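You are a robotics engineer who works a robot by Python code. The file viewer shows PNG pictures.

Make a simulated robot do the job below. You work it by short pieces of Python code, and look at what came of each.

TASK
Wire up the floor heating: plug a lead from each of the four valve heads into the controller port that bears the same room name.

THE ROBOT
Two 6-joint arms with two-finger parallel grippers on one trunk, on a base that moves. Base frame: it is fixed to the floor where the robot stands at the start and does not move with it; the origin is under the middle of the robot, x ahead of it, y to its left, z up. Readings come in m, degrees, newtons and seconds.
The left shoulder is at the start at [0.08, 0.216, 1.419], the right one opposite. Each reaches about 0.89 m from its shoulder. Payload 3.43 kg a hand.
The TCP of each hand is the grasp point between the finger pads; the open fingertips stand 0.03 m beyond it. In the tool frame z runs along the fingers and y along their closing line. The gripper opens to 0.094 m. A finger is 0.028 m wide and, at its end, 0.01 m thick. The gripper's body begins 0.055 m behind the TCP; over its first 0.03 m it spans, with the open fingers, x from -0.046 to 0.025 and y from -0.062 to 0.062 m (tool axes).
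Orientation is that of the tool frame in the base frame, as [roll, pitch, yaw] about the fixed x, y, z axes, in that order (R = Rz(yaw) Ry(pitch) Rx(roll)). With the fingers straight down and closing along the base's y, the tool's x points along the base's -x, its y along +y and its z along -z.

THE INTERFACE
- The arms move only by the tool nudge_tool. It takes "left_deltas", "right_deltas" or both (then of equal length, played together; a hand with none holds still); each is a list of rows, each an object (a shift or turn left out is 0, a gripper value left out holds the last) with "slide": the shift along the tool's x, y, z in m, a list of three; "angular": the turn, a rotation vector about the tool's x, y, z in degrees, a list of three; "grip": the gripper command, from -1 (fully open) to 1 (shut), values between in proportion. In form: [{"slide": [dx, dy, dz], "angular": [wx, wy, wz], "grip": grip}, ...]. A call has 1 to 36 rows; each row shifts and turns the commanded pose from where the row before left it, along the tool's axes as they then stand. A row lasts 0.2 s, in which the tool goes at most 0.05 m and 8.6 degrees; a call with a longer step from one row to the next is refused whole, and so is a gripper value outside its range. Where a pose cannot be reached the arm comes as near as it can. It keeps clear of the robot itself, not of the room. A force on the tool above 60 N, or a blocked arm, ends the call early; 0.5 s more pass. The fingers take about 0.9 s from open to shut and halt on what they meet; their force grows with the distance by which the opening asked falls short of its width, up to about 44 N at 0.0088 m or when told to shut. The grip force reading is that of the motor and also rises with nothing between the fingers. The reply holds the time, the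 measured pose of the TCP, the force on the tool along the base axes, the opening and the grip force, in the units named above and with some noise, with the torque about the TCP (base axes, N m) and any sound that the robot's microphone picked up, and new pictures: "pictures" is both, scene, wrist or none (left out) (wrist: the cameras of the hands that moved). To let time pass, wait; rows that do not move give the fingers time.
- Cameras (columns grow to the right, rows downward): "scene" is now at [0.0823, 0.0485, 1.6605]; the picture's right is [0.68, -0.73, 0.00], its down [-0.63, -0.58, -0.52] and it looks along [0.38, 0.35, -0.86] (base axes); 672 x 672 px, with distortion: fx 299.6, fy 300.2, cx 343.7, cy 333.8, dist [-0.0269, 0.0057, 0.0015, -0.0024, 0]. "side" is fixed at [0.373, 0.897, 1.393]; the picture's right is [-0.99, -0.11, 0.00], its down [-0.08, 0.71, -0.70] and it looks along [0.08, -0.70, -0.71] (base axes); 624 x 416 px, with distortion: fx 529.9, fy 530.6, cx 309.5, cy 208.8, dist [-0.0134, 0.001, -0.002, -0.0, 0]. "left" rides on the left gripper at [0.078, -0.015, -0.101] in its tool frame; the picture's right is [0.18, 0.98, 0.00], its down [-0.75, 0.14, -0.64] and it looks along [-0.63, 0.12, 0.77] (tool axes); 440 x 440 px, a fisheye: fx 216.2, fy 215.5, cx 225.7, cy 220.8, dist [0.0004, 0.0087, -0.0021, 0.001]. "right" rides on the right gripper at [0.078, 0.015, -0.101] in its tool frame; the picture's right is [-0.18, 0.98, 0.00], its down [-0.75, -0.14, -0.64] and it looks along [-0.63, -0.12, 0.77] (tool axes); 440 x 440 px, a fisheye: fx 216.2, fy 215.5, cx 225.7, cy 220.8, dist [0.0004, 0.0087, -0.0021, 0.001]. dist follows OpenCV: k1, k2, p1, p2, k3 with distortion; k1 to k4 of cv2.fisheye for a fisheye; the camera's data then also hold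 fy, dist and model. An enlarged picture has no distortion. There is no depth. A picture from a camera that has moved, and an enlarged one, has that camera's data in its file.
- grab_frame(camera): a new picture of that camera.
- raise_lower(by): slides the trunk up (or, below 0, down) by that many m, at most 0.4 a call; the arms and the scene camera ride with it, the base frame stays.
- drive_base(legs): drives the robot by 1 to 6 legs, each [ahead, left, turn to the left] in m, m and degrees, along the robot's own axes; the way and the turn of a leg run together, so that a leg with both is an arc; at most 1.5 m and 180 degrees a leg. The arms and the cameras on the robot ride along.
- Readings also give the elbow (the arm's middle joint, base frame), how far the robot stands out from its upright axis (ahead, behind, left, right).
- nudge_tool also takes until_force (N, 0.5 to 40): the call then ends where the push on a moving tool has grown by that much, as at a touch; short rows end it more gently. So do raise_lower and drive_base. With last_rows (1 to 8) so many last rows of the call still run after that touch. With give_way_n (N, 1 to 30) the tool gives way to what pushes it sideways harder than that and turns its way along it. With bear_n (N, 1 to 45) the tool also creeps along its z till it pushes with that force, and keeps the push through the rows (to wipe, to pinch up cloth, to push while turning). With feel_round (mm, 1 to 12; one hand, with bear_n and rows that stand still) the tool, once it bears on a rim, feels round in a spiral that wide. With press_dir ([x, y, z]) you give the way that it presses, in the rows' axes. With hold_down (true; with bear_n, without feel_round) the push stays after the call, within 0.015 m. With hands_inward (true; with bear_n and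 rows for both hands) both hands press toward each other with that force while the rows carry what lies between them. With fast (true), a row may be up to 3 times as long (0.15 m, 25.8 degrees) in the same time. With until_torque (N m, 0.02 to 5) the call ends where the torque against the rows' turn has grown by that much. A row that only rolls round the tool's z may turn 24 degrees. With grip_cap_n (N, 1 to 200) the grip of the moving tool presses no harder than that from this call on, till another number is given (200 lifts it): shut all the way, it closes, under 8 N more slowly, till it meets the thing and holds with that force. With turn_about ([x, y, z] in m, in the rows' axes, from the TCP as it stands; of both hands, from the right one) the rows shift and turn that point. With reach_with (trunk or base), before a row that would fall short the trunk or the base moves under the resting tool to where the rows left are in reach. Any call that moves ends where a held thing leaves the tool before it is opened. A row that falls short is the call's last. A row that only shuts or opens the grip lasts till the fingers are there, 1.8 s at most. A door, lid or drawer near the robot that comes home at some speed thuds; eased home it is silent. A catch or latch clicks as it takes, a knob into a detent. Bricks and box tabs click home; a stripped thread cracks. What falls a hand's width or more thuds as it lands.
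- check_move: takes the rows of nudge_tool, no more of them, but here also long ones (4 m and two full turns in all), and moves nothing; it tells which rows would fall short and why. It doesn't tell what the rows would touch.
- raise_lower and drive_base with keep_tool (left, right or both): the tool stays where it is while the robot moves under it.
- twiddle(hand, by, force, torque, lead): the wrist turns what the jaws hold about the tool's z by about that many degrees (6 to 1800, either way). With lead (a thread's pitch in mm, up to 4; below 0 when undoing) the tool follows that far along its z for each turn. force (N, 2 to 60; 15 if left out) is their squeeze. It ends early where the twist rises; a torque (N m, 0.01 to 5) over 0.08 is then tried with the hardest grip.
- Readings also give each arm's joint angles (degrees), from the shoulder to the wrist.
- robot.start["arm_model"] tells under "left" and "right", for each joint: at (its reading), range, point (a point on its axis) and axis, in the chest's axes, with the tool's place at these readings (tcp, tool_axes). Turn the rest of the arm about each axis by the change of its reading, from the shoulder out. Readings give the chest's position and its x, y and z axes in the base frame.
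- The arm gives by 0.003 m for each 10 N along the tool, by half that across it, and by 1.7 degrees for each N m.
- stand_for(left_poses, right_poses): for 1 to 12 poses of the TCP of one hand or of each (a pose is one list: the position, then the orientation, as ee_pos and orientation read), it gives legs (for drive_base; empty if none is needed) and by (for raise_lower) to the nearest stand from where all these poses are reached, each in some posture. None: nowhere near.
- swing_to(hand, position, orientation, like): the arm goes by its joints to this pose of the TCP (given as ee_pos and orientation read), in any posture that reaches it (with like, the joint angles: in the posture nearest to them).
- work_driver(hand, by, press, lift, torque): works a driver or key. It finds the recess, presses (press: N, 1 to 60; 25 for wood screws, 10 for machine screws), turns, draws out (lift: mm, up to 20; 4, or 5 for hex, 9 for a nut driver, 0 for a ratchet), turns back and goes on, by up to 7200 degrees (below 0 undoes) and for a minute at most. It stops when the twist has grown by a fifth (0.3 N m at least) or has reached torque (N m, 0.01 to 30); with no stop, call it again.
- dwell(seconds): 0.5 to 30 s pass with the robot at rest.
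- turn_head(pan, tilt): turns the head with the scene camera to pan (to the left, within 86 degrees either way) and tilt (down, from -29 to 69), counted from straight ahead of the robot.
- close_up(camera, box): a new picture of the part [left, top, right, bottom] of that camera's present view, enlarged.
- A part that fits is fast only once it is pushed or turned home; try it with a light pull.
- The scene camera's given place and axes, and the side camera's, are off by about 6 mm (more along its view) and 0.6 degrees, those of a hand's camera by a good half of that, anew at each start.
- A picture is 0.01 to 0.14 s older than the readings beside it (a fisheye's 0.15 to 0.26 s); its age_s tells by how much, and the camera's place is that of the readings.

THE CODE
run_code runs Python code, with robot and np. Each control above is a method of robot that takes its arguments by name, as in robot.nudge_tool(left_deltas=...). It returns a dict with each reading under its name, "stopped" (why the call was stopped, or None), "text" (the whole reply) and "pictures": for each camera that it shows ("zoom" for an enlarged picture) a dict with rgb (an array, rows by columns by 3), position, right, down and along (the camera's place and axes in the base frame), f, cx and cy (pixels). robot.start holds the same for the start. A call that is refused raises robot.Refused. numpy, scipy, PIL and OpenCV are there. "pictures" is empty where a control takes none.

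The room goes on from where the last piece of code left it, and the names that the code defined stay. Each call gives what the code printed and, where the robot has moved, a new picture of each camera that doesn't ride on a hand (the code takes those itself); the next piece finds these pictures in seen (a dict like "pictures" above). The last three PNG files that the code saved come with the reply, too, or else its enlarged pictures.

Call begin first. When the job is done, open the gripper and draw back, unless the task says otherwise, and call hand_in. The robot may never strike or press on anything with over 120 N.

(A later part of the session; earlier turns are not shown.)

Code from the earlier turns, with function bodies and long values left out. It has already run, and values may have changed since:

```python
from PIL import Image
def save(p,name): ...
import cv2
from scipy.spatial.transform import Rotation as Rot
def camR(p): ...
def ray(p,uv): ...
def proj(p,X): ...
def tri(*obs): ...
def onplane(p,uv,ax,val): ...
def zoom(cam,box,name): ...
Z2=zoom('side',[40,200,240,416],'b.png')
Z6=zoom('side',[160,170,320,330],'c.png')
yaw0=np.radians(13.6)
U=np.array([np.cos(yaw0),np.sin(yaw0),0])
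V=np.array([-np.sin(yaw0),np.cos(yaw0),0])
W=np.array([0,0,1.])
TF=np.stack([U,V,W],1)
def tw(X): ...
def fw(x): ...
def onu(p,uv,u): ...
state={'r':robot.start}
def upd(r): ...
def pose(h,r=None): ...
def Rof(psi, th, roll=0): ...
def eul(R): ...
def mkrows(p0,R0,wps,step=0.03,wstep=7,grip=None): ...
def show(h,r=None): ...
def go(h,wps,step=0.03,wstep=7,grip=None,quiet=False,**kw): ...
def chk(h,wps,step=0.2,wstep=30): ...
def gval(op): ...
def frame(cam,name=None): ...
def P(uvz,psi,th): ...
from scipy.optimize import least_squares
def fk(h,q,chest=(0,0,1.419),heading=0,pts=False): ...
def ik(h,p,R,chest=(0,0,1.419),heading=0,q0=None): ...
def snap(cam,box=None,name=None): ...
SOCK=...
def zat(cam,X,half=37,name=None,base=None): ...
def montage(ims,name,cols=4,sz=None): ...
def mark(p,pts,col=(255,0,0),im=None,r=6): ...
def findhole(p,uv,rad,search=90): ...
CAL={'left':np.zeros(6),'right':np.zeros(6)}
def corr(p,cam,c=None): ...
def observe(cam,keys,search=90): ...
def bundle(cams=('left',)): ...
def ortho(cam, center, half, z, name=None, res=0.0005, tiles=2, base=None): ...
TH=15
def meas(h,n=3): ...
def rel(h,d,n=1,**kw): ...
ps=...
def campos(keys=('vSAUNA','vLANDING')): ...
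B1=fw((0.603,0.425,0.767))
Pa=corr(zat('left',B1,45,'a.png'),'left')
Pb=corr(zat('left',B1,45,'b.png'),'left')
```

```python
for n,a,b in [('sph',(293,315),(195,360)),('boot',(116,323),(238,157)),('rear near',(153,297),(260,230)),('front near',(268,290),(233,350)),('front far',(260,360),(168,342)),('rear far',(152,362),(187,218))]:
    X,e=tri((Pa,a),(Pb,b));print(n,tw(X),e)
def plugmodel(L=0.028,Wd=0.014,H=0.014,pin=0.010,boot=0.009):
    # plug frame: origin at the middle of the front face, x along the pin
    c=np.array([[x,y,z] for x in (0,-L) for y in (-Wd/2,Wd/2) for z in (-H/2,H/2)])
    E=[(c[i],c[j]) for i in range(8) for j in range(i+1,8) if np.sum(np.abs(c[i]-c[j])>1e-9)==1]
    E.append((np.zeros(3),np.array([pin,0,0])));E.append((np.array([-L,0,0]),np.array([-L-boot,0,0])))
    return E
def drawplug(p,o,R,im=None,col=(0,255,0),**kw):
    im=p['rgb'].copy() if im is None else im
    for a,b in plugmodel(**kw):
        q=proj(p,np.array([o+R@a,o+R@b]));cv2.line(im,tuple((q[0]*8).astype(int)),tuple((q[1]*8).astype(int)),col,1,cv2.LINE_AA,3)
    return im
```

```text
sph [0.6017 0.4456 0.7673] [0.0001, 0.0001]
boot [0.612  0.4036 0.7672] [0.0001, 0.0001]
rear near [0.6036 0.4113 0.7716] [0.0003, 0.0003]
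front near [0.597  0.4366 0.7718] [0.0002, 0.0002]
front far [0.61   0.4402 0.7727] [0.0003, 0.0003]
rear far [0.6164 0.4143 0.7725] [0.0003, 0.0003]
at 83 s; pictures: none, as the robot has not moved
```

```python
TH=12;ZT=0.760;ZAX=0.767
def dirv(psi): return np.array([np.cos(np.radians(psi)),np.sin(np.radians(psi)),0])
def grasp_tcp(fc,psi,th=None,gap=0.0035):
    t=np.radians(TH if th is None else th)
    x=np.array([fc[0],fc[1],0])-dirv(psi)*(0.014*np.cos(t)+0.03*np.sin(t)+gap)
    x[2]=ZT+0.03*np.cos(t)+0.014*np.sin(t)
    return x
def settle(h,p,R,tol=0.0012,n=3,**kw):
    for i in range(n):
        upd(robot.dwell(seconds=0.5));q,Rq=pose(h)
        if np.linalg.norm(q-p)<tol and np.degrees(Rot.from_matrix(Rq.T@R).magnitude())<0.4: break
        go(h,[(q+(p-q)*0.8,R)],quiet=True,**kw)
    show(h)
g=grasp_tcp((0.6035,0.4384),103.8);Rg=Rof(103.8,TH)
go('left',[(fw(g+[0,0,0.02]),Rg)],grip=gval(0.034));settle('left',fw(g+[0,0,0.02]),Rg)
zat('left',fw((0.606,0.428,0.77)),50,'a.png')
r=rel('left',(0,0,-0.023),n=16,until_force=2.5);print(r['stopped']);upd(robot.dwell(seconds=0.5));show('left')
zat('left',fw((0.606,0.428,0.77)),50,'b.png')
zoom('side',[205,315,305,385],'c.png');
```

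```text
left uvz [0.6073 0.4159 0.8112] psi 103.7 tilt 12.3 F [-0.2 -0.7  0.5] open 0.0342 gf 0.0 q [34.0, 28.3, 0.0, 61.9, -12.2, -88.6, 83.4] stop None
left uvz [0.6078 0.4141 0.8116] psi 104.1 tilt 11.8 F [-0.2  0.7  0.2] open 0.0342 gf 0.1 q [34.2, 28.1, 0.0, 62.6, -11.7, -89.1, 83.6] stop None
stopped in row 16 (left hand): the force on the tool changed by as much as was asked; the commanded pose now lies on the row's line, as far along as the tool got
left uvz [0.6075 0.4153 0.7922] psi 104.2 tilt 11.8 F [-1.1  0.1  0.6] open 0.0342 gf 0.0 q [34.2, 28.8, 0.0, 57.7, -11.7, -85.1, 84.4] stop None
at 91 s; pictures: scene, side, a.png, b.png, c.png
```

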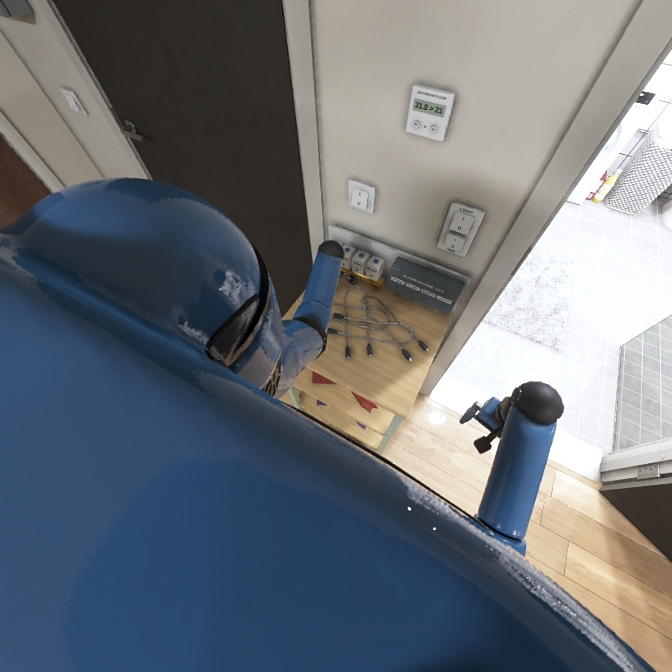

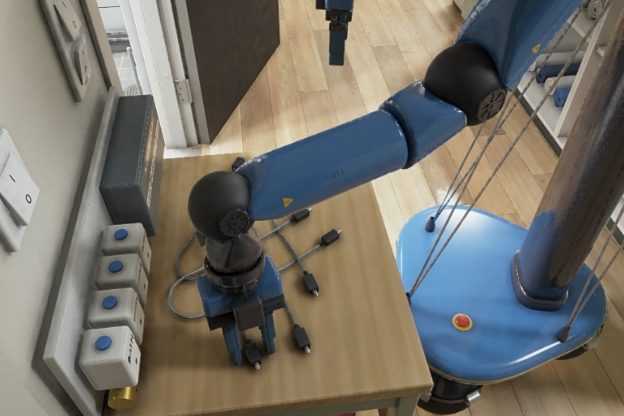

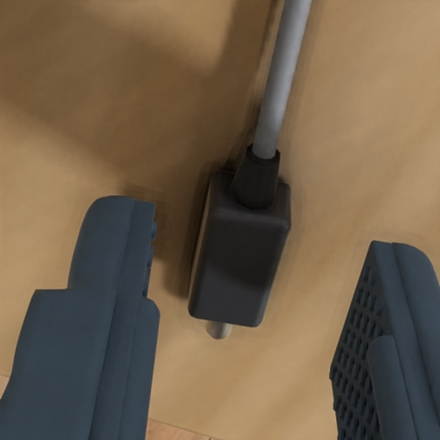

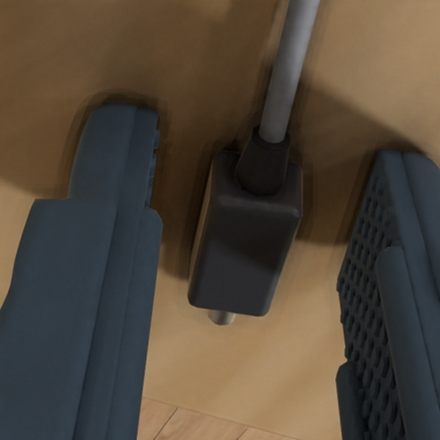

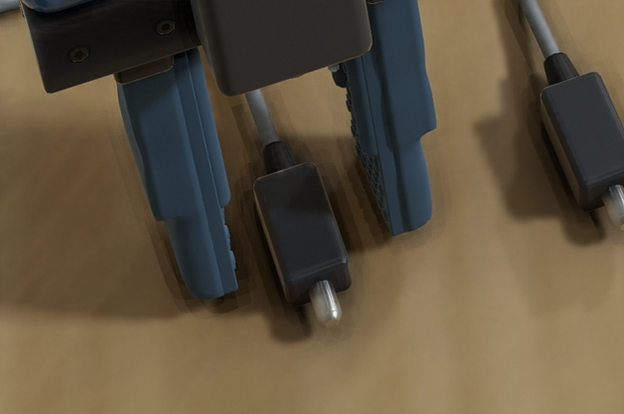

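```python
def grip(h,g,n=3,**kw):
    r=upd(robot.nudge_tool(**{h+'_deltas':[{'grip':float(g)}]+[{}]*n},**kw));show(h);return r
rel('left',(0,0,0.0005))
grip('left',1)
upd(robot.dwell(seconds=0.5));G0=pose('left')
Pg=corr(zat('left',fw((0.606,0.428,0.77)),40,'a.png'),'left')
rel('left',(0,0,0.05),n=5);upd(robot.dwell(seconds=0.5));show('left')
p,R=pose('left');PLUG=np.array([-0.0175,0,0.0305])
Ph=corr(zat('left',p+R@np.array([-0.008,0,0.028]),40,'b.png'),'left')
Sd=zat('side',p+R@PLUG,45,'c.png')
```

```text
left uvz [0.608  0.4155 0.7926] psi 104.2 tilt 11.8 F [-0.5 -0.4  0.2] open 0.0136 gf 43.6 q [34.2, 28.9, 0.0, 57.7, -11.7, -85.1, 84.4] stop None
left uvz [0.6065 0.4149 0.8434] psi 104.2 tilt 11.8 F [ 0.5 -0.   0.3] open 0.0136 gf 44.4 q [34.2, 27.7, 0.0, 68.6, -11.7, -94.7, 82.4] stop None
at 95 s; pictures: scene, side, a.png, b.png, c.png
```

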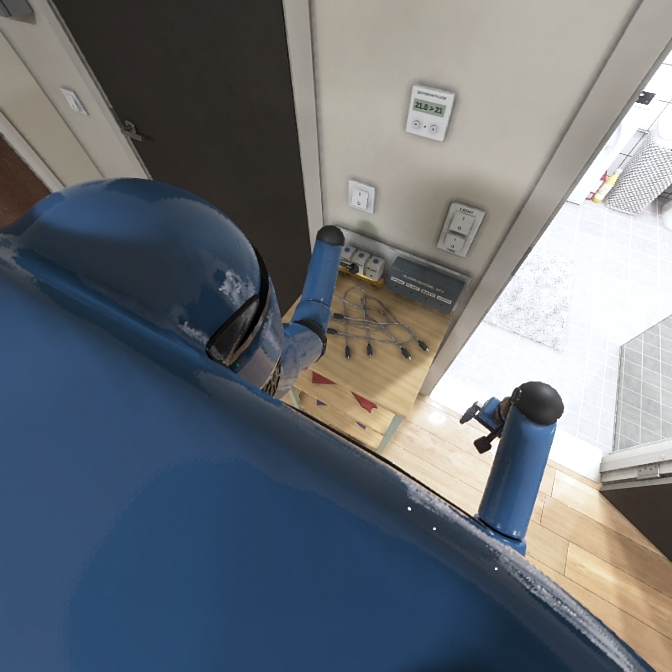

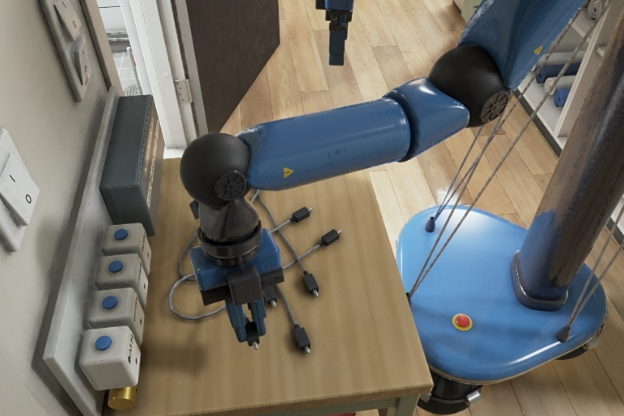

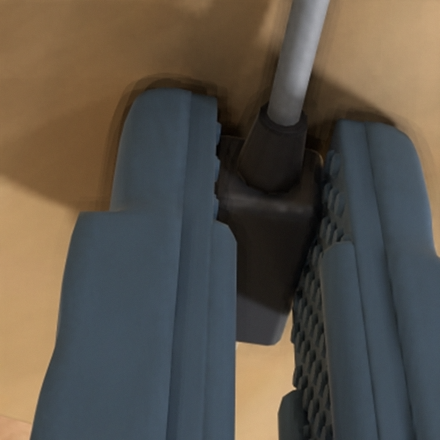

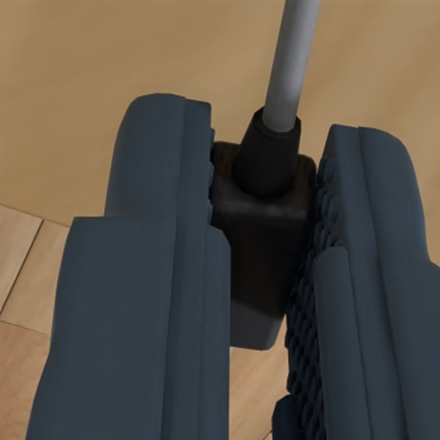

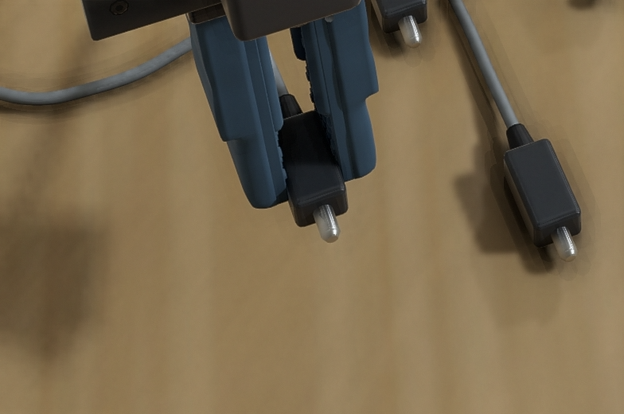

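```python
def tipoffset(G,fc):
    p,R=G;d=tw(-R[:,0]);d[2]=0;d/=np.linalg.norm(d)
    along=(np.array([fc[0],fc[1],0])-tw(p))@d
    tip=p+fw(d*(along+0.010)+[0,0,ZAX-p[2]])
    print('front face ahead of TCP',along,'below',p[2]-ZAX)
    return R.T@(tip-p),R.T@fw(d)
TIP,AX=tipoffset(G0,(0.6035,0.4384));print(TIP,AX)
def inspose(k,gap):
    th=np.degrees(np.arctan2(AX[2],-AX[0]));R=Rof(0,th)
    return fw(np.array(SOCK[k])-[gap,0,0])-R@TIP,R
p1,R1=inspose('vBATH',0.012)
r=go('left',[(fw((0.63,0.43,0.857)),Rof(60,TH)),(p1-U*0.03,R1),(p1,R1)],step=0.015,wstep=5)
settle('left',p1,R1)
def tipnow():
    p,R=pose('left');return p+R@TIP
print('tip',tw(tipnow()),'sock',SOCK['vBATH'])
def views(k):
    X=fw(SOCK[k]);b=corr(frame('left'),'left')
    z=corr(zat('left',X-U*0.012,45,base=b),'left');im=mark(z,proj(z,X));im=mark(z,proj(z,tipnow()),(0,255,0),im);Image.fromarray(im).save('a.png')
    s=zat('side',X-U*0.01-V*0.007-W*0.005,36,'b.png')
    return z,s
z,sd=views('vBATH')
```

```text
front face ahead of TCP 0.023341486448232016 below 0.025599999999999956
[-0.0274  0.0001  0.0319] [-0.9789  0.0007  0.2045]
left uvz [0.6955 0.4564 0.8549] psi -0.5 tilt 11.7 F [0.7 0.3 0. ] open 0.0136 gf 44.1 q [40.5, 42.8, 0.0, 44.5, 5.5, -76.9, -28.0] stop None
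left uvz [0.6956 0.4563 0.8549] psi 0.1 tilt 11.8 F [ 0.1 -0.  -0.6] open 0.0136 gf 43.3 q [40.5, 42.8, 0.0, 44.5, 5.5, -76.9, -27.4] stop None
tip [0.7289 0.4564 0.8293] sock (np.float64(0.7408416040218421), np.float64(0.4562009658009124), np.float64(0.829932904308638))
at 102 s; pictures: scene, side, a.png, b.png
```

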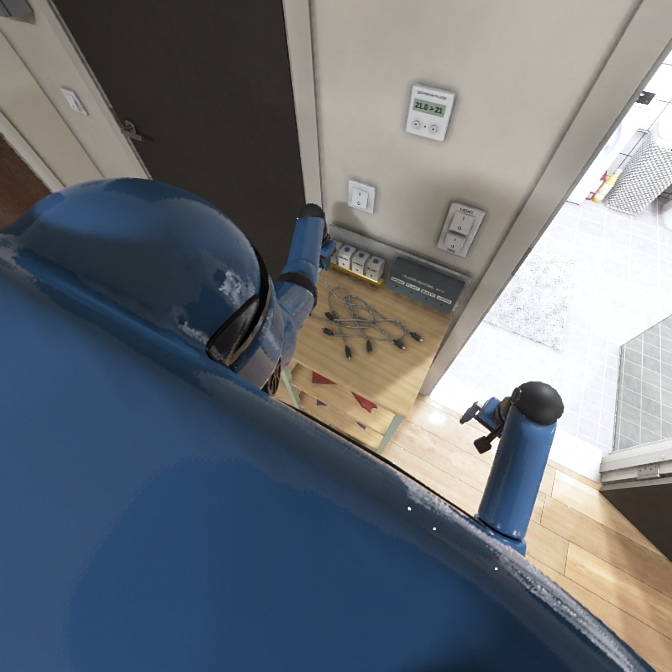

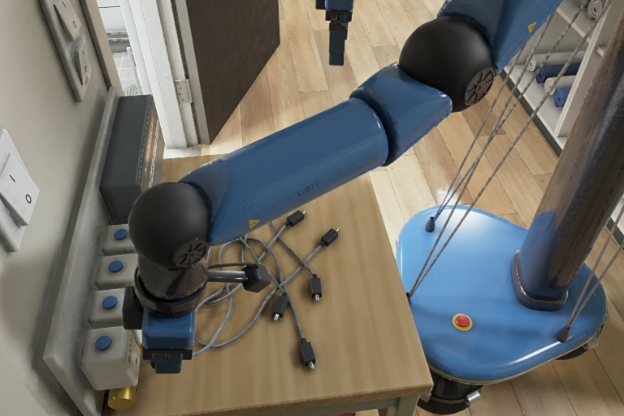

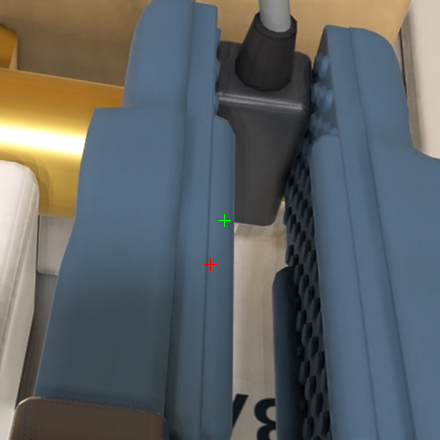

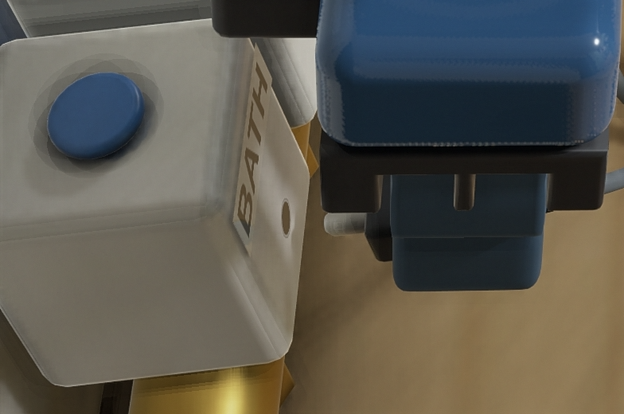

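```python
def stat(k):
    r=upd(robot.dwell(seconds=0.6));print('tip-sock mm',(tw(tipnow())-SOCK[k])*1000,'F',tw(r['left_ft_force']).round(1),'T',tw(r['left_ft_torque']).round(2),'open',r['left_opening'])
def snd(r):
    for l in r['text'].split('\n'):
        if not any(l.startswith(s) for s in ('time_s','left_','right_','trunk','robot x','stands','chest','head pan','left joints')): print('  >',l)
r=rel('left',(0.023,0,0),n=23,until_force=5);snd(r);stat('vBATH')
z,sd=views('vBATH')
```

```text
> stopped in row 12 (left hand): the force on the tool changed by as much as was asked; the commanded pose now lies on the row's line, as far along as the tool got
tip-sock mm [-1.5601 -0.4295  1.7255] F [-3.   0.6  2.2] T [ 0.03 -0.02  0.06] open 0.0136
at 106 s; pictures: scene, side, a.png, b.png
```

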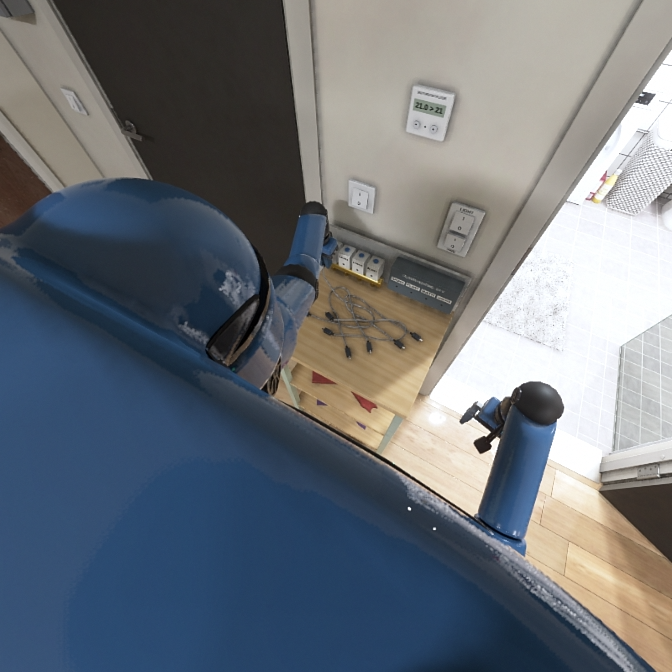

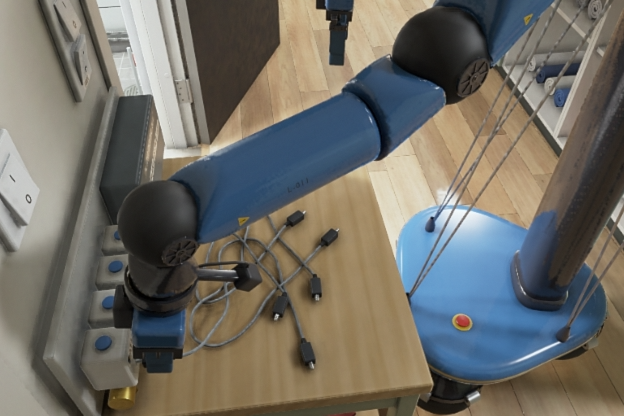

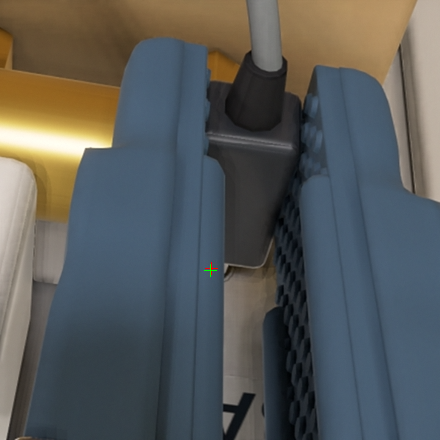

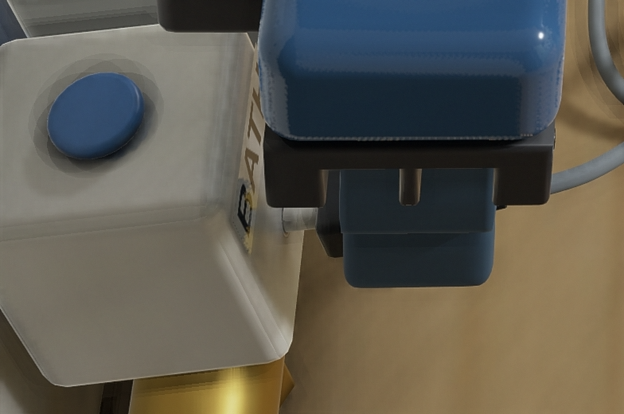

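```python
def press(k,n=15,fr=3,rows=10):
    p,R=pose('left')
    kw=dict(bear_n=n,press_dir=[float(x) for x in R.T@U])
    if fr: kw['feel_round']=fr
    r=upd(robot.nudge_tool(left_deltas=[{}]*rows,**kw));snd(r);print('F',tw(r['left_ft_force']).round(1),'t',r['time_s']);stat(k);return r
press('vBATH')
z,sd=views('vBATH')
```

```text
> left hand out of reach, approached as far as the arm can: row 10 (row 10: the arm is stretched; short by 0.0 m and 0.0 degrees)
  > the left tool went since the first touch: [0.0079, 0.002, 0.0019]
  > heard: snap
  > stopped in row 10 (left hand): it sank and bears again, or is held from two sides; the commanded pose is now the measured one
F [-7.4 -0.5  5.7] t 109.3
tip-sock mm [ 4.9422 -0.2272  1.6241] F [-7.6 -0.5  5.4] T [-0.02 -0.01 -0.05] open 0.0136
at 110 s; pictures: scene, side, a.png, b.png
```

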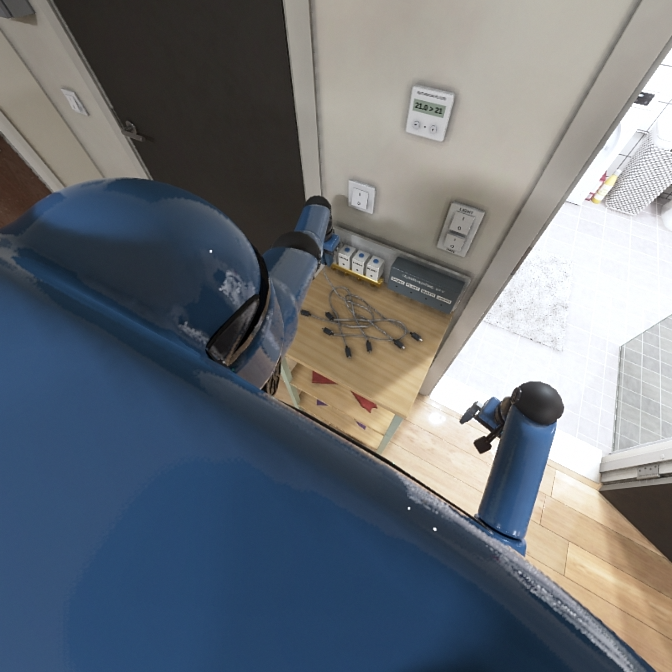

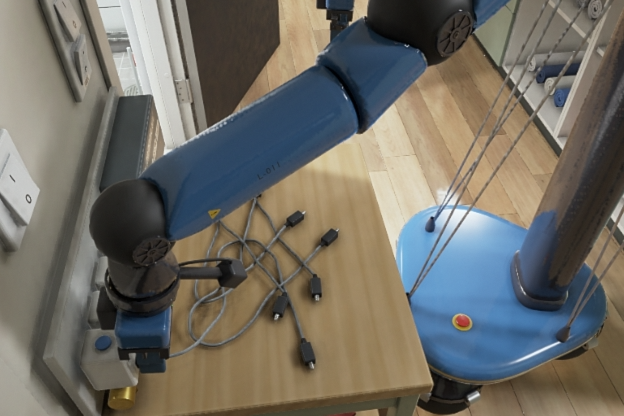

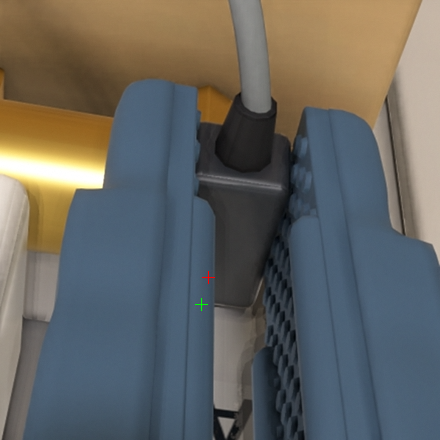

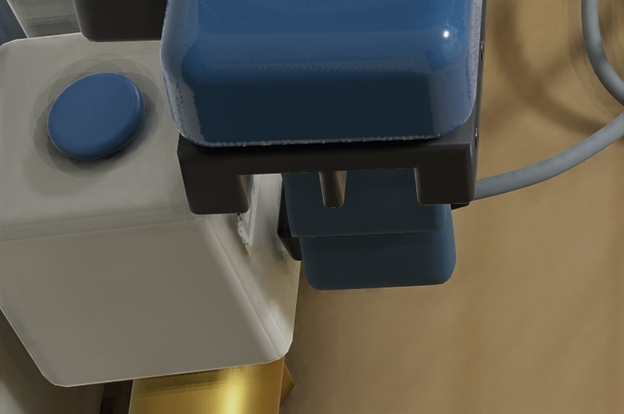

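```python
show('left');print(state['r']['chest position'])
def pull(k,n=3,rows=6):
    p,R=pose('left')
    r=upd(robot.nudge_tool(left_deltas=[{}]*rows,bear_n=n,press_dir=[float(x) for x in R.T@(-U)]));snd(r);print('F',tw(r['left_ft_force']).round(1));stat(k);return r
pull('vBATH');show('left')
z,sd=views('vBATH')
```

```text
left uvz [0.7141 0.4559 0.8592] psi 0.2 tilt 8.2 F [-7.6 -0.5  5.4] open 0.0136 gf 43.8 q [39.1, 55.1, 0.0, 21.2, 3.9, -69.2, -26.4] stop None
[-0.0015, -0.0003, 1.348]
F [ 7.  -0.1  1.4]
tip-sock mm [ 4.8884 -0.1589  1.6691] F [6.1 0.5 2.9] T [ 0.03 -0.24  0.  ] open 0.0136
left uvz [0.7137 0.4558 0.8588] psi 0.3 tilt 9.0 F [6.1 0.5 2.9] open 0.0136 gf 44.5 q [39.2, 51.3, 0.0, 29.2, 4.0, -72.5, -26.2] stop None
at 112 s; pictures: scene, side, a.png, b.png
```

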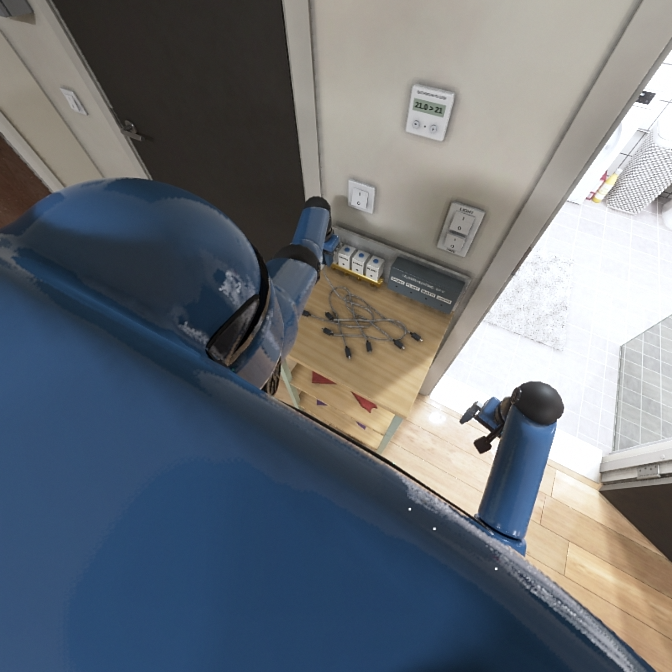

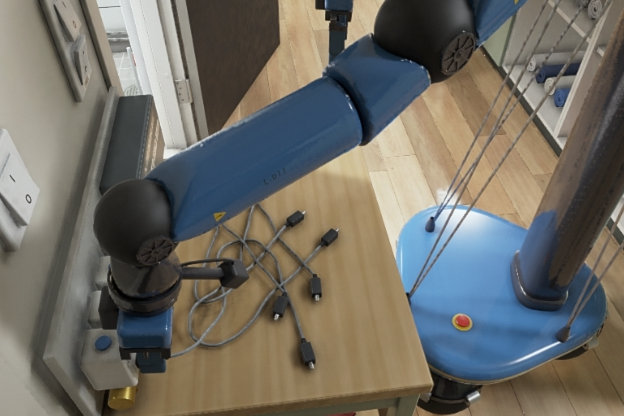

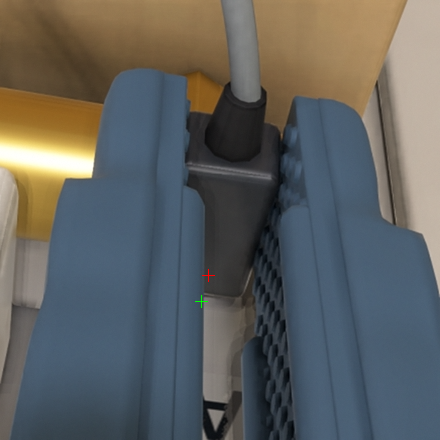

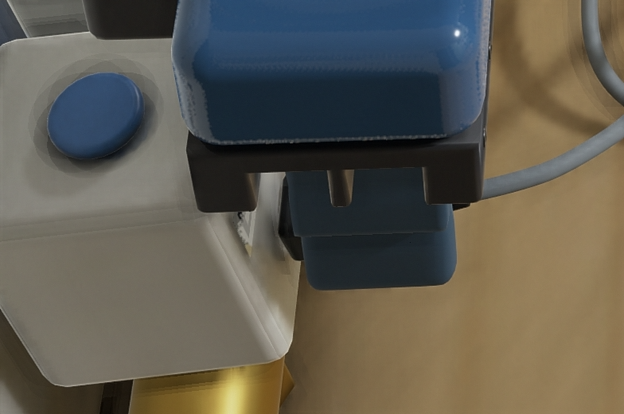

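```python
rel('left',(0.001,0,0));stat('vBATH')
grip('left',gval(0.034))
rel('left',(-0.015,0,0.04),n=5)
p,R=pose('left')
go('left',[(fw((0.67,0.445,0.90)),Rof(0,TH))],step=0.02)
upd(robot.dwell(seconds=0.5))
X=fw(SOCK['vBATH']);b=corr(frame('left'),'left')
Pa=corr(zat('left',X-U*0.012,37,'a.png',base=b),'left')
zat('side',X-U*0.01-V*0.007-W*0.005,36,'b.png');
```

```text
tip-sock mm [ 4.7694 -0.1181  1.6015] F [ 3.6 -1.3  2.9] T [-0.04 -0.2  -0.01] open 0.0136
left uvz [0.7138 0.4562 0.8589] psi 0.3 tilt 8.7 F [ 0.3  0.4 -0.1] open 0.0335 gf 0.1 q [39.2, 52.0, 0.0, 27.8, 4.0, -72.0, -26.3] stop None
left uvz [0.6691 0.4465 0.9002] psi -0.2 tilt 12.0 F [ 1.  -0.1  0.3] open 0.0335 gf 0.0 q [40.9, 35.9, 0.0, 65.1, 5.8, -90.4, -26.9] stop None
at 118 s; pictures: scene, side, a.png, b.png
```

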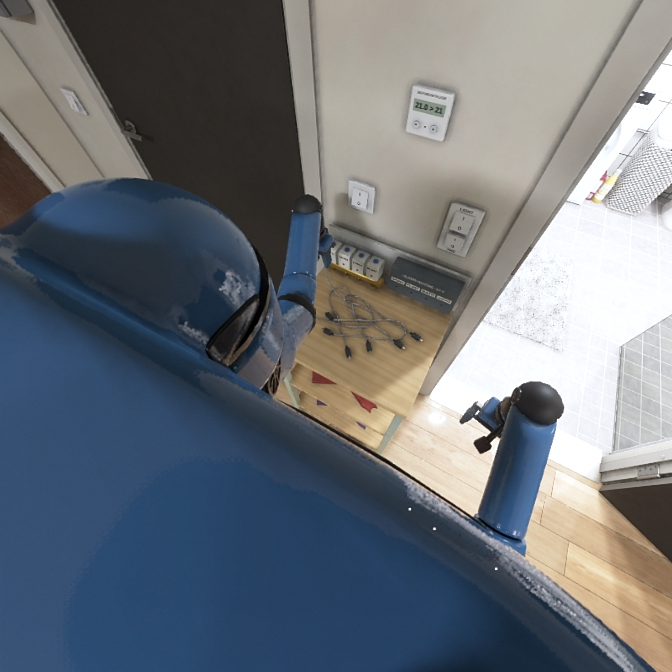

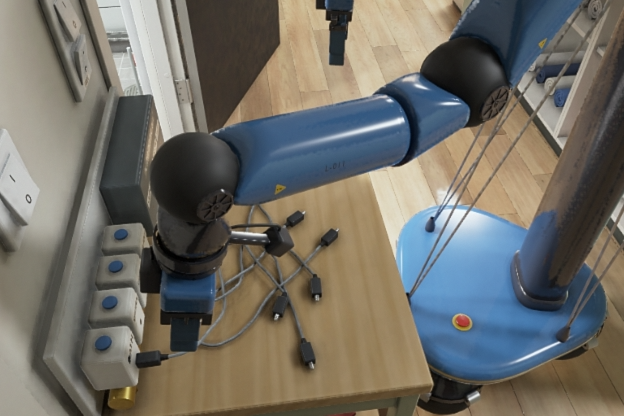

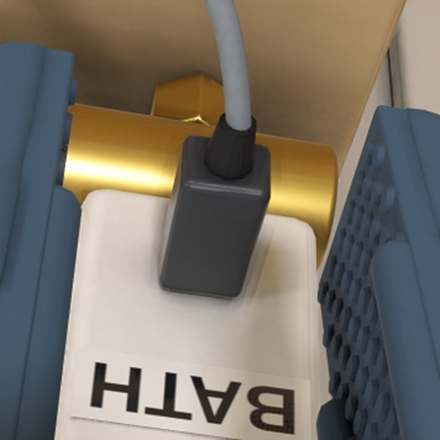

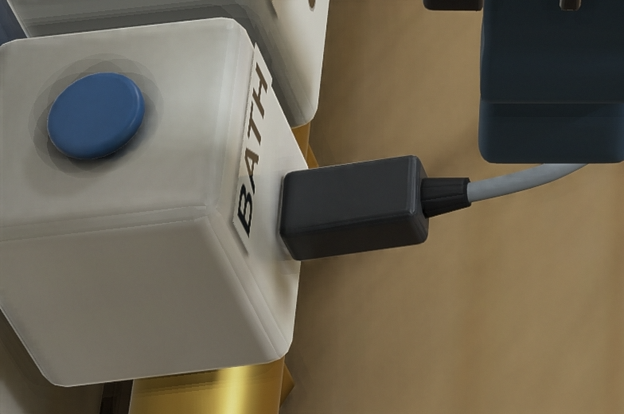

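```python
X=fw(SOCK['vBATH'])
s=zat('side',X-U*0.01-V*0.007-W*0.005,36)
off=np.array([286,217])-proj(s,X);s2=dict(s);s2['cx']+=off[0];s2['cy']+=off[1]
a=drawplug(s2,X,TF,L=0.028);b=drawplug(Pa,X,TF,L=0.028)
montage([cv2.resize(a[120:330,230:520],None,fx=3,fy=3,interpolation=cv2.INTER_CUBIC),cv2.resize(b[90:330,120:320],None,fx=2.6,fy=2.6,interpolation=cv2.INTER_CUBIC)],'a.png',2)
Xb,e=tri((Pa,(236,121)),(s2,(469,192)));print('boot end',(tw(Xb)-SOCK['vBATH'])*1000,e)
r=upd(robot.raise_lower(by=-0.02))
def survey(name='b.png'):
    go('left',[(fw((0.60,0.25,0.92)),Rof(0,12,0))],grip=-1)
    upd(robot.dwell(seconds=0.5))
    return ortho('left',(0.58,0.24),0.24,0.768,name,tiles=3)
O=survey()
```

```text
boot end [-36.0546  -2.0476  -1.1526] [0.0004, 0.0004]
left uvz [0.599  0.2497 0.9188] psi -0.0 tilt 12.2 F [-0.2  0.4  0.1] open 0.0936 gf 0.0 q [21.6, 16.3, 0.0, 103.6, 1.9, -107.9, -7.3] stop None
at 121 s; pictures: scene, side, a.png, b.png
```

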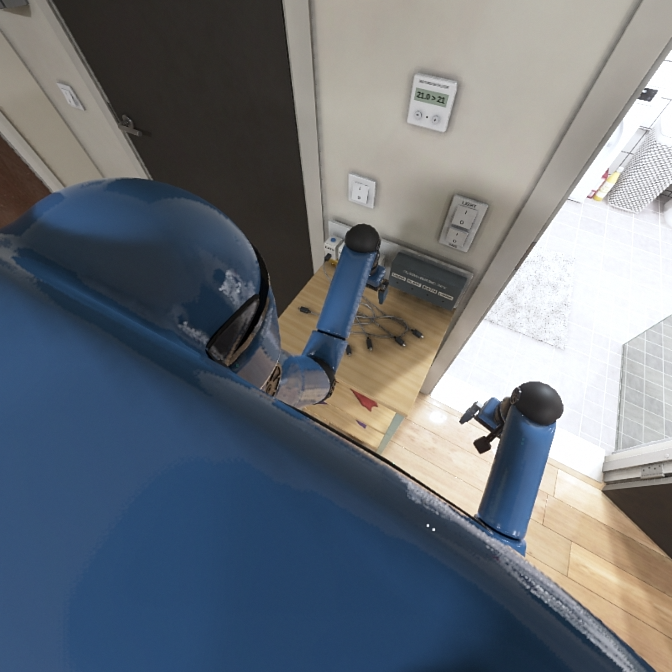

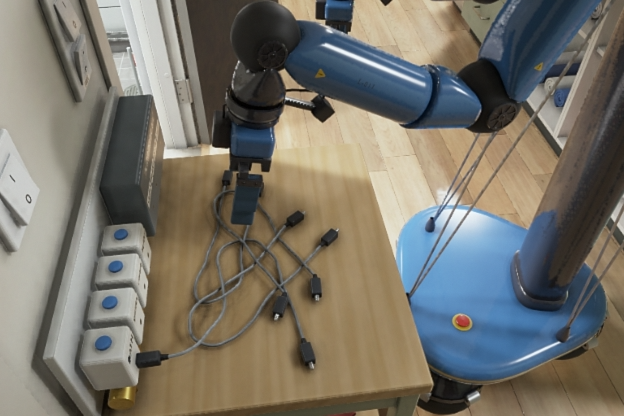

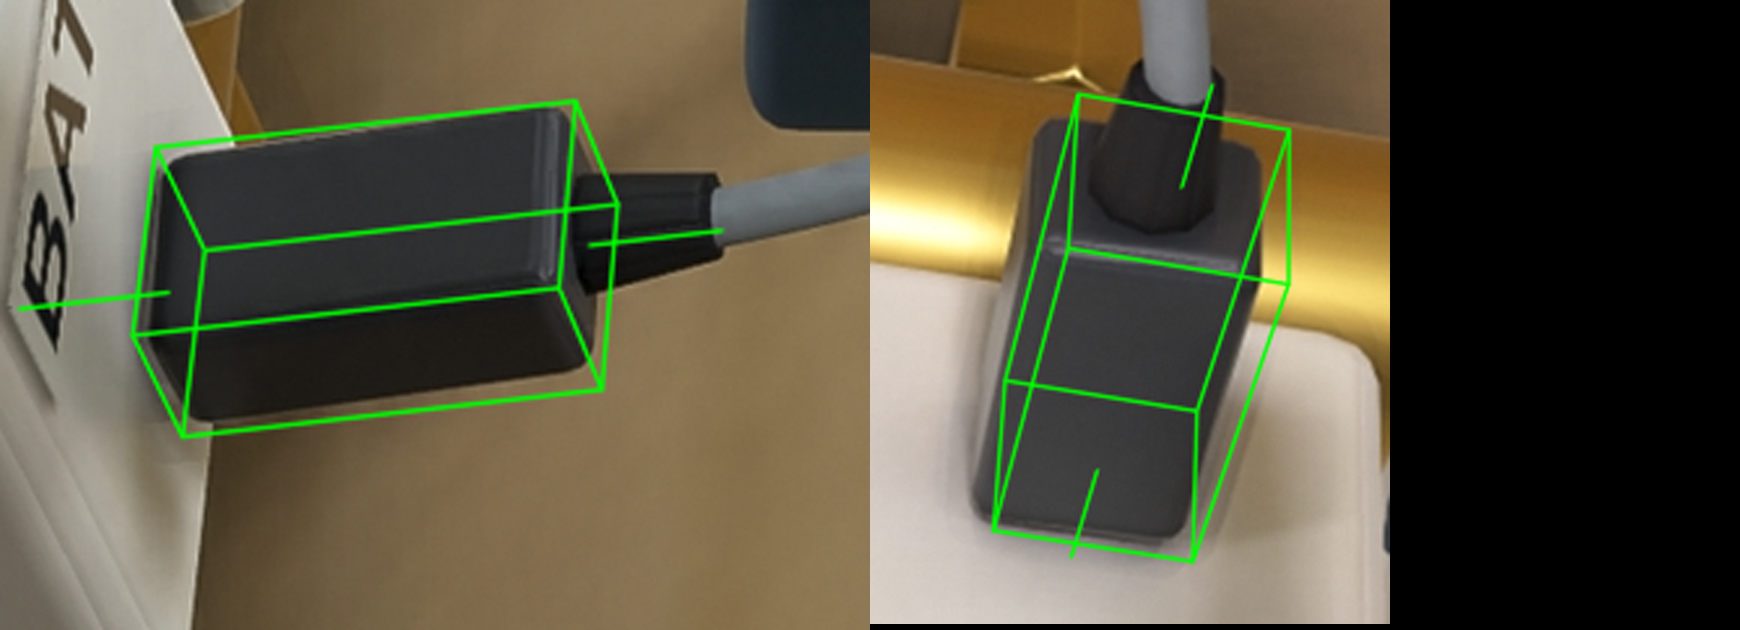

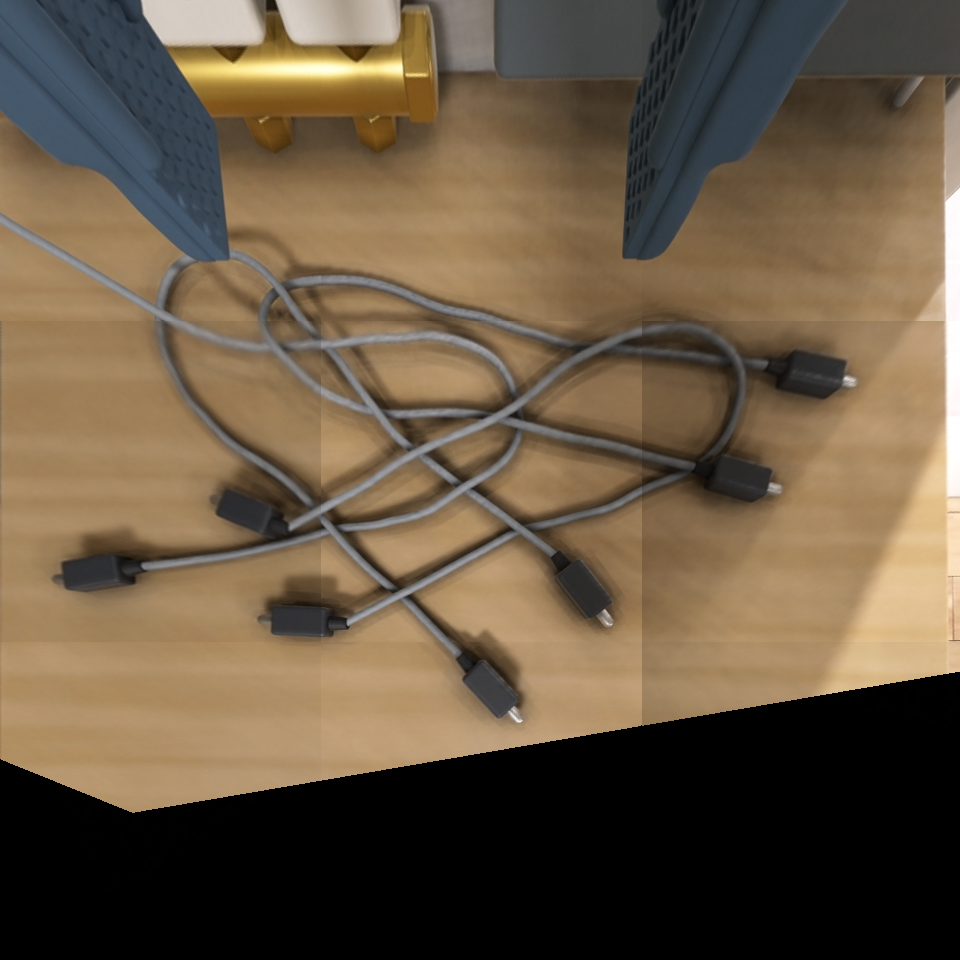

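```python
def over(fc,psi,dz=0.045,op=0.04,back=0.0,via=None):
    g=grasp_tcp(fc,psi)+[0,0,dz]-dirv(psi)*back
    p,R=pose('left');y=R[:,1];ps0=(np.degrees(np.arctan2(y[1],y[0])-np.pi/2-yaw0)+180)%360-180
    p=tw(p);wps=[];n=max(1,int(np.ceil(abs(psi-ps0)/45)));zt=max(p[2],g[2],0.885)
    for i in range(1,n+1):
        q=p+(g-p)*i/n;q[2]=zt;wps.append((fw(q),Rof(ps0+(psi-ps0)*i/n,TH)))
    wps.append((fw(g),Rof(psi,TH)))
    go('left',wps,grip=gval(op));upd(robot.dwell(seconds=0.5))
def plugview(fc,psi,name='a.png',half=0.045):
    c=np.array([fc[0],fc[1],0])-dirv(psi)*0.014
    O=ortho('left',c,half,ZAX,None,res=half/400,tiles=1)
    Image.fromarray(O).save(name)
    return lambda x,y: np.array([c[0]+half-y*half/400,c[1]+half-x*half/400])
Pa=corr(zat('left',fw((0.5645,0.3575,0.767)),37,'a.png'),'left')
over((0.570,0.369),65)
Pb=corr(zat('left',fw((0.5645,0.3575,0.767)),55,'b.png'),'left')
f=plugview((0.570,0.369),65,'c.png')
```

```text
left uvz [0.5614 0.3465 0.8379] psi 65.2 tilt 12.1 F [ 0.1  1.1 -0.5] open 0.0402 gf 0.1 q [29.4, 12.5, 0.0, 94.1, -9.3, -98.6, 47.4] stop None
at 124 s; pictures: scene, side, a.png, b.png, c.png
```

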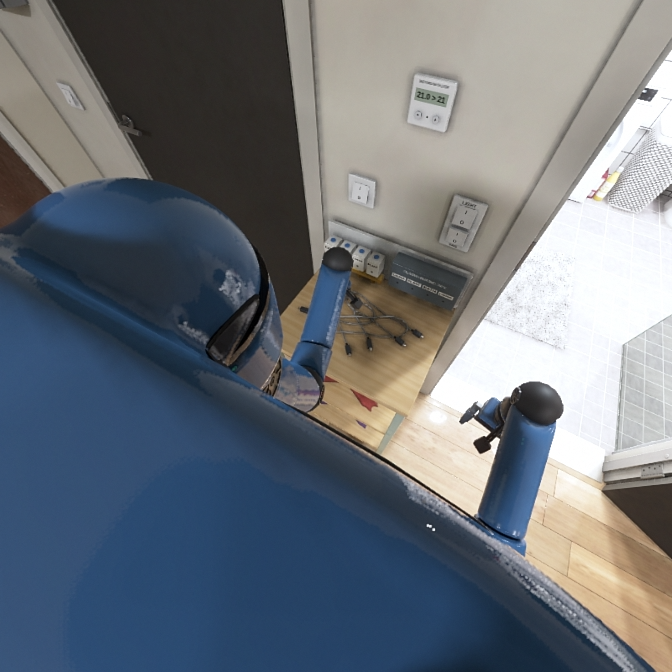

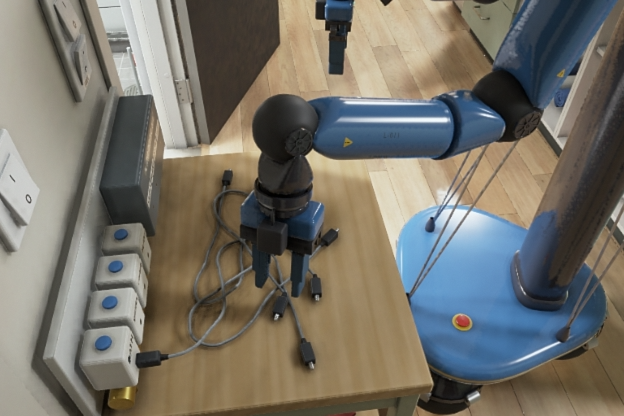

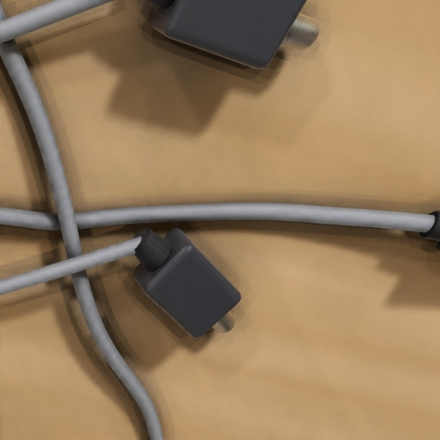

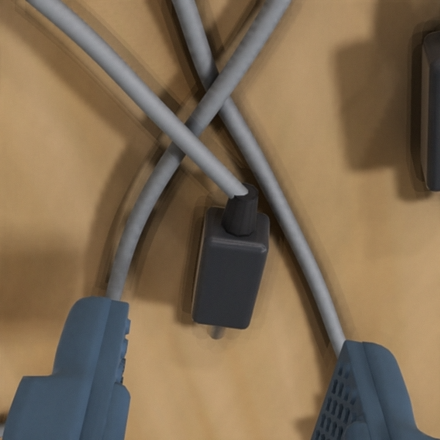

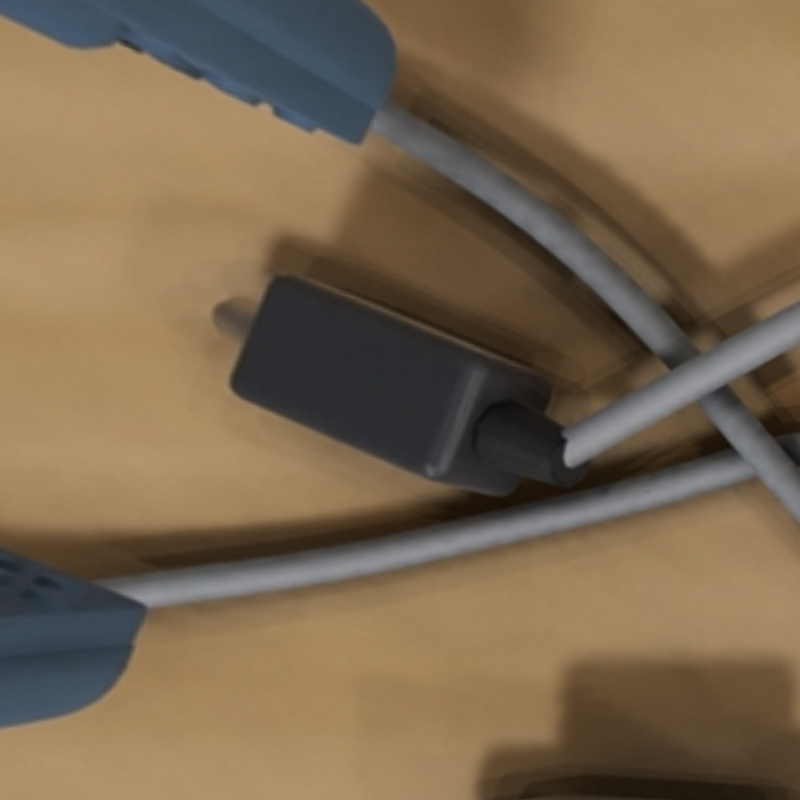

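```python
for n,a,b in [('sph',(224,323),(217,331)),('boot',(143,238),(243,190)),('rear robot',(191,249),(266,246)),('front robot',(240,298),(247,327)),('front wall',(196,336),(196,319)),('rear wall',(147,291),(209,237))]:
    X,e=tri((Pa,a),(Pb,b));print(n,tw(X),e)
zat('side',fw((0.5645,0.35,0.762)),50,'a.png');
```

```text
sph [0.5712 0.3722 0.7693] [0.0012, 0.0012]
boot [0.5581 0.3417 0.7574] [0.0009, 0.0009]
rear robot [0.5548 0.3508 0.7683] [0.0004, 0.0004]
front robot [0.5631 0.3706 0.7716] [0.0009, 0.0009]
front wall [0.5744 0.3639 0.7737] [0.0009, 0.0009]
rear wall [0.5666 0.3444 0.77  ] [0.0005, 0.0005]
at 124 s; pictures: a.png
```

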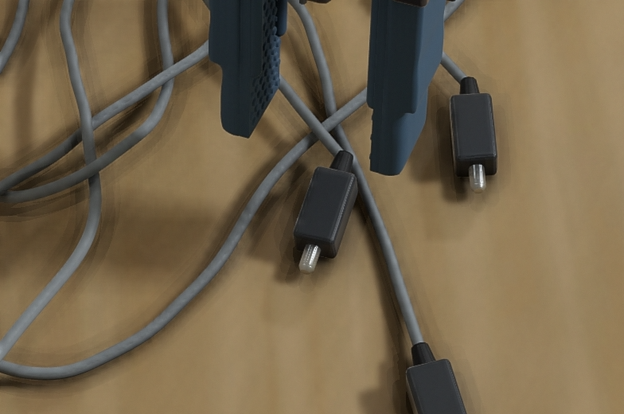

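```python
S1=zat('side',fw((0.5645,0.35,0.762)),50)
pts=[(Z2,(276,308),SOCK['vBATH']),(Z2,(284,232),SOCK['vSAUNA']),(Z2,(292,164),SOCK['vLANDING']),(Z2,(298,104),SOCK['vPLANT']),(Z6,(88,96),SOCK['pSAUNA']),(Z6,(94,40),SOCK['pPLANT']),
(Z2,(490,267),(0.612,0.4036,0.7672)),(Z2,(506,317),(0.6017,0.4456,0.7673))]
# boot ends in the first top view (0.5 mm px, corner u=0.80, v=0.46)
for uv,px in [((516,194),(428,612)),((443,131),(535,532)),((481,261),(322,556)),((375,283),(300,435))]:
    pts.append((Z6,uv,(0.80-px[1]*0.0005,0.46-px[0]*0.0005,0.7675)))
def fs(c): return np.r_[np.concatenate([(proj(corr(p,'left',c),fw(X))-uv)/p['f']/0.001 for p,uv,X in pts]),c[:3]/0.008,c[3:]/0.012]
s=least_squares(fs,np.zeros(6),x_scale=0.001);CAL['side']=s.x;print(s.x[:3]*1000,np.degrees(s.x[3:]),s.fun.round(1))
S1c=corr(S1,'side')
for n,a,b,c in [('sph',(224,323),(217,331),(306,265)),('boot',(143,238),(243,190),(346,153)),('rear robot',(191,249),(266,246),(354,174)),('rear wall',(147,291),(209,237),(316,168))]:
    X,e=tri((Pa,a),(Pb,b),(S1c,c));print(n,tw(X),e)
```

```text
[-6.2471  4.5523 -7.1869] [ 0.3507  0.2655 -0.0233] [-1.2  0.1 -0.1 -0.  -0.4  0.7  0.3  0.6  0.8  0.7  0.9 -2.  -0.9 -2.2  1.1  0.1 -0.4 -3.3 -1.3  1.  -0.5  0.8  1.7  3.4 -0.8  0.6 -0.9  0.5  0.4
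 -0. ]
sph [0.5725 0.3752 0.7651] [0.0013, 0.0012, 0.0002]
boot [0.5554 0.3349 0.7704] [0.0013, 0.0015, 0.0003]
rear robot [0.5535 0.3471 0.7745] [0.0006, 0.0008, 0.0002]
rear wall [0.5658 0.3423 0.7736] [0.0007, 0.0004, 0.0003]
at 124 s; pictures: 348_zoom.png
```

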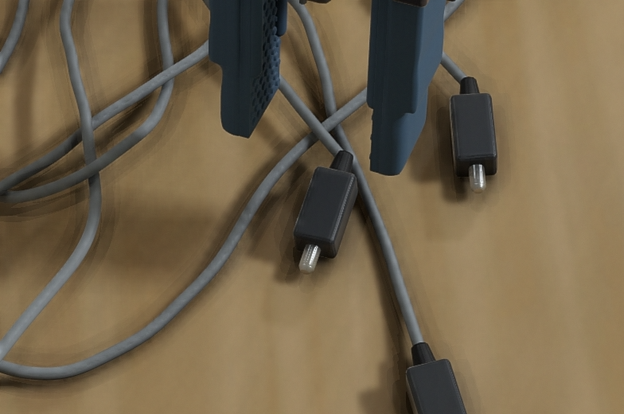

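```python
fc=(0.5696,0.3682);psi=68;th=8
g=grasp_tcp(fc,psi,th);Rg=Rof(psi,th)
g1=g+dirv(psi)*0.028
go('left',[(fw(g1+[0,0,0.018]),Rg)],grip=gval(0.023),step=0.015);settle('left',fw(g1+[0,0,0.018]),Rg)
zat('left',fw((0.567,0.362,0.77)),55,'a.png')
r=rel('left',(0,0,-0.021),n=14,until_force=2.5);print(r['stopped']);upd(robot.dwell(seconds=0.5));show('left');print(g1)
zat('left',fw((0.567,0.362,0.77)),55,'b.png')
zat('side',fw((0.5645,0.365,0.762)),50,'c.png');
```

```text
left uvz [0.5698 0.3763 0.8115] psi 67.9 tilt 8.2 F [ 0.6 -1.   0.6] open 0.0233 gf 0.1 q [33.7, 16.7, 0.0, 83.7, -6.0, -94.7, 47.0] stop None
left uvz [0.5718 0.3737 0.8094] psi 67.9 tilt 7.9 F [-1.5  0.8 -0.1] open 0.0233 gf 0.0 q [33.5, 17.0, 0.0, 82.8, -6.0, -94.5, 47.3] stop None
stopped in row 13 (left hand): the force on the tool changed by as much as was asked; the commanded pose now lies on the row's line, as far along as the tool got
left uvz [0.5732 0.3736 0.7926] psi 67.9 tilt 8.0 F [-0.8  1.   0.1] open 0.0232 gf 0.1 q [33.4, 17.1, 0.0, 79.5, -6.0, -91.5, 47.7] stop None
[0.572  0.3742 0.7917]
at 130 s; pictures: scene, side, a.png, b.png, c.png
```

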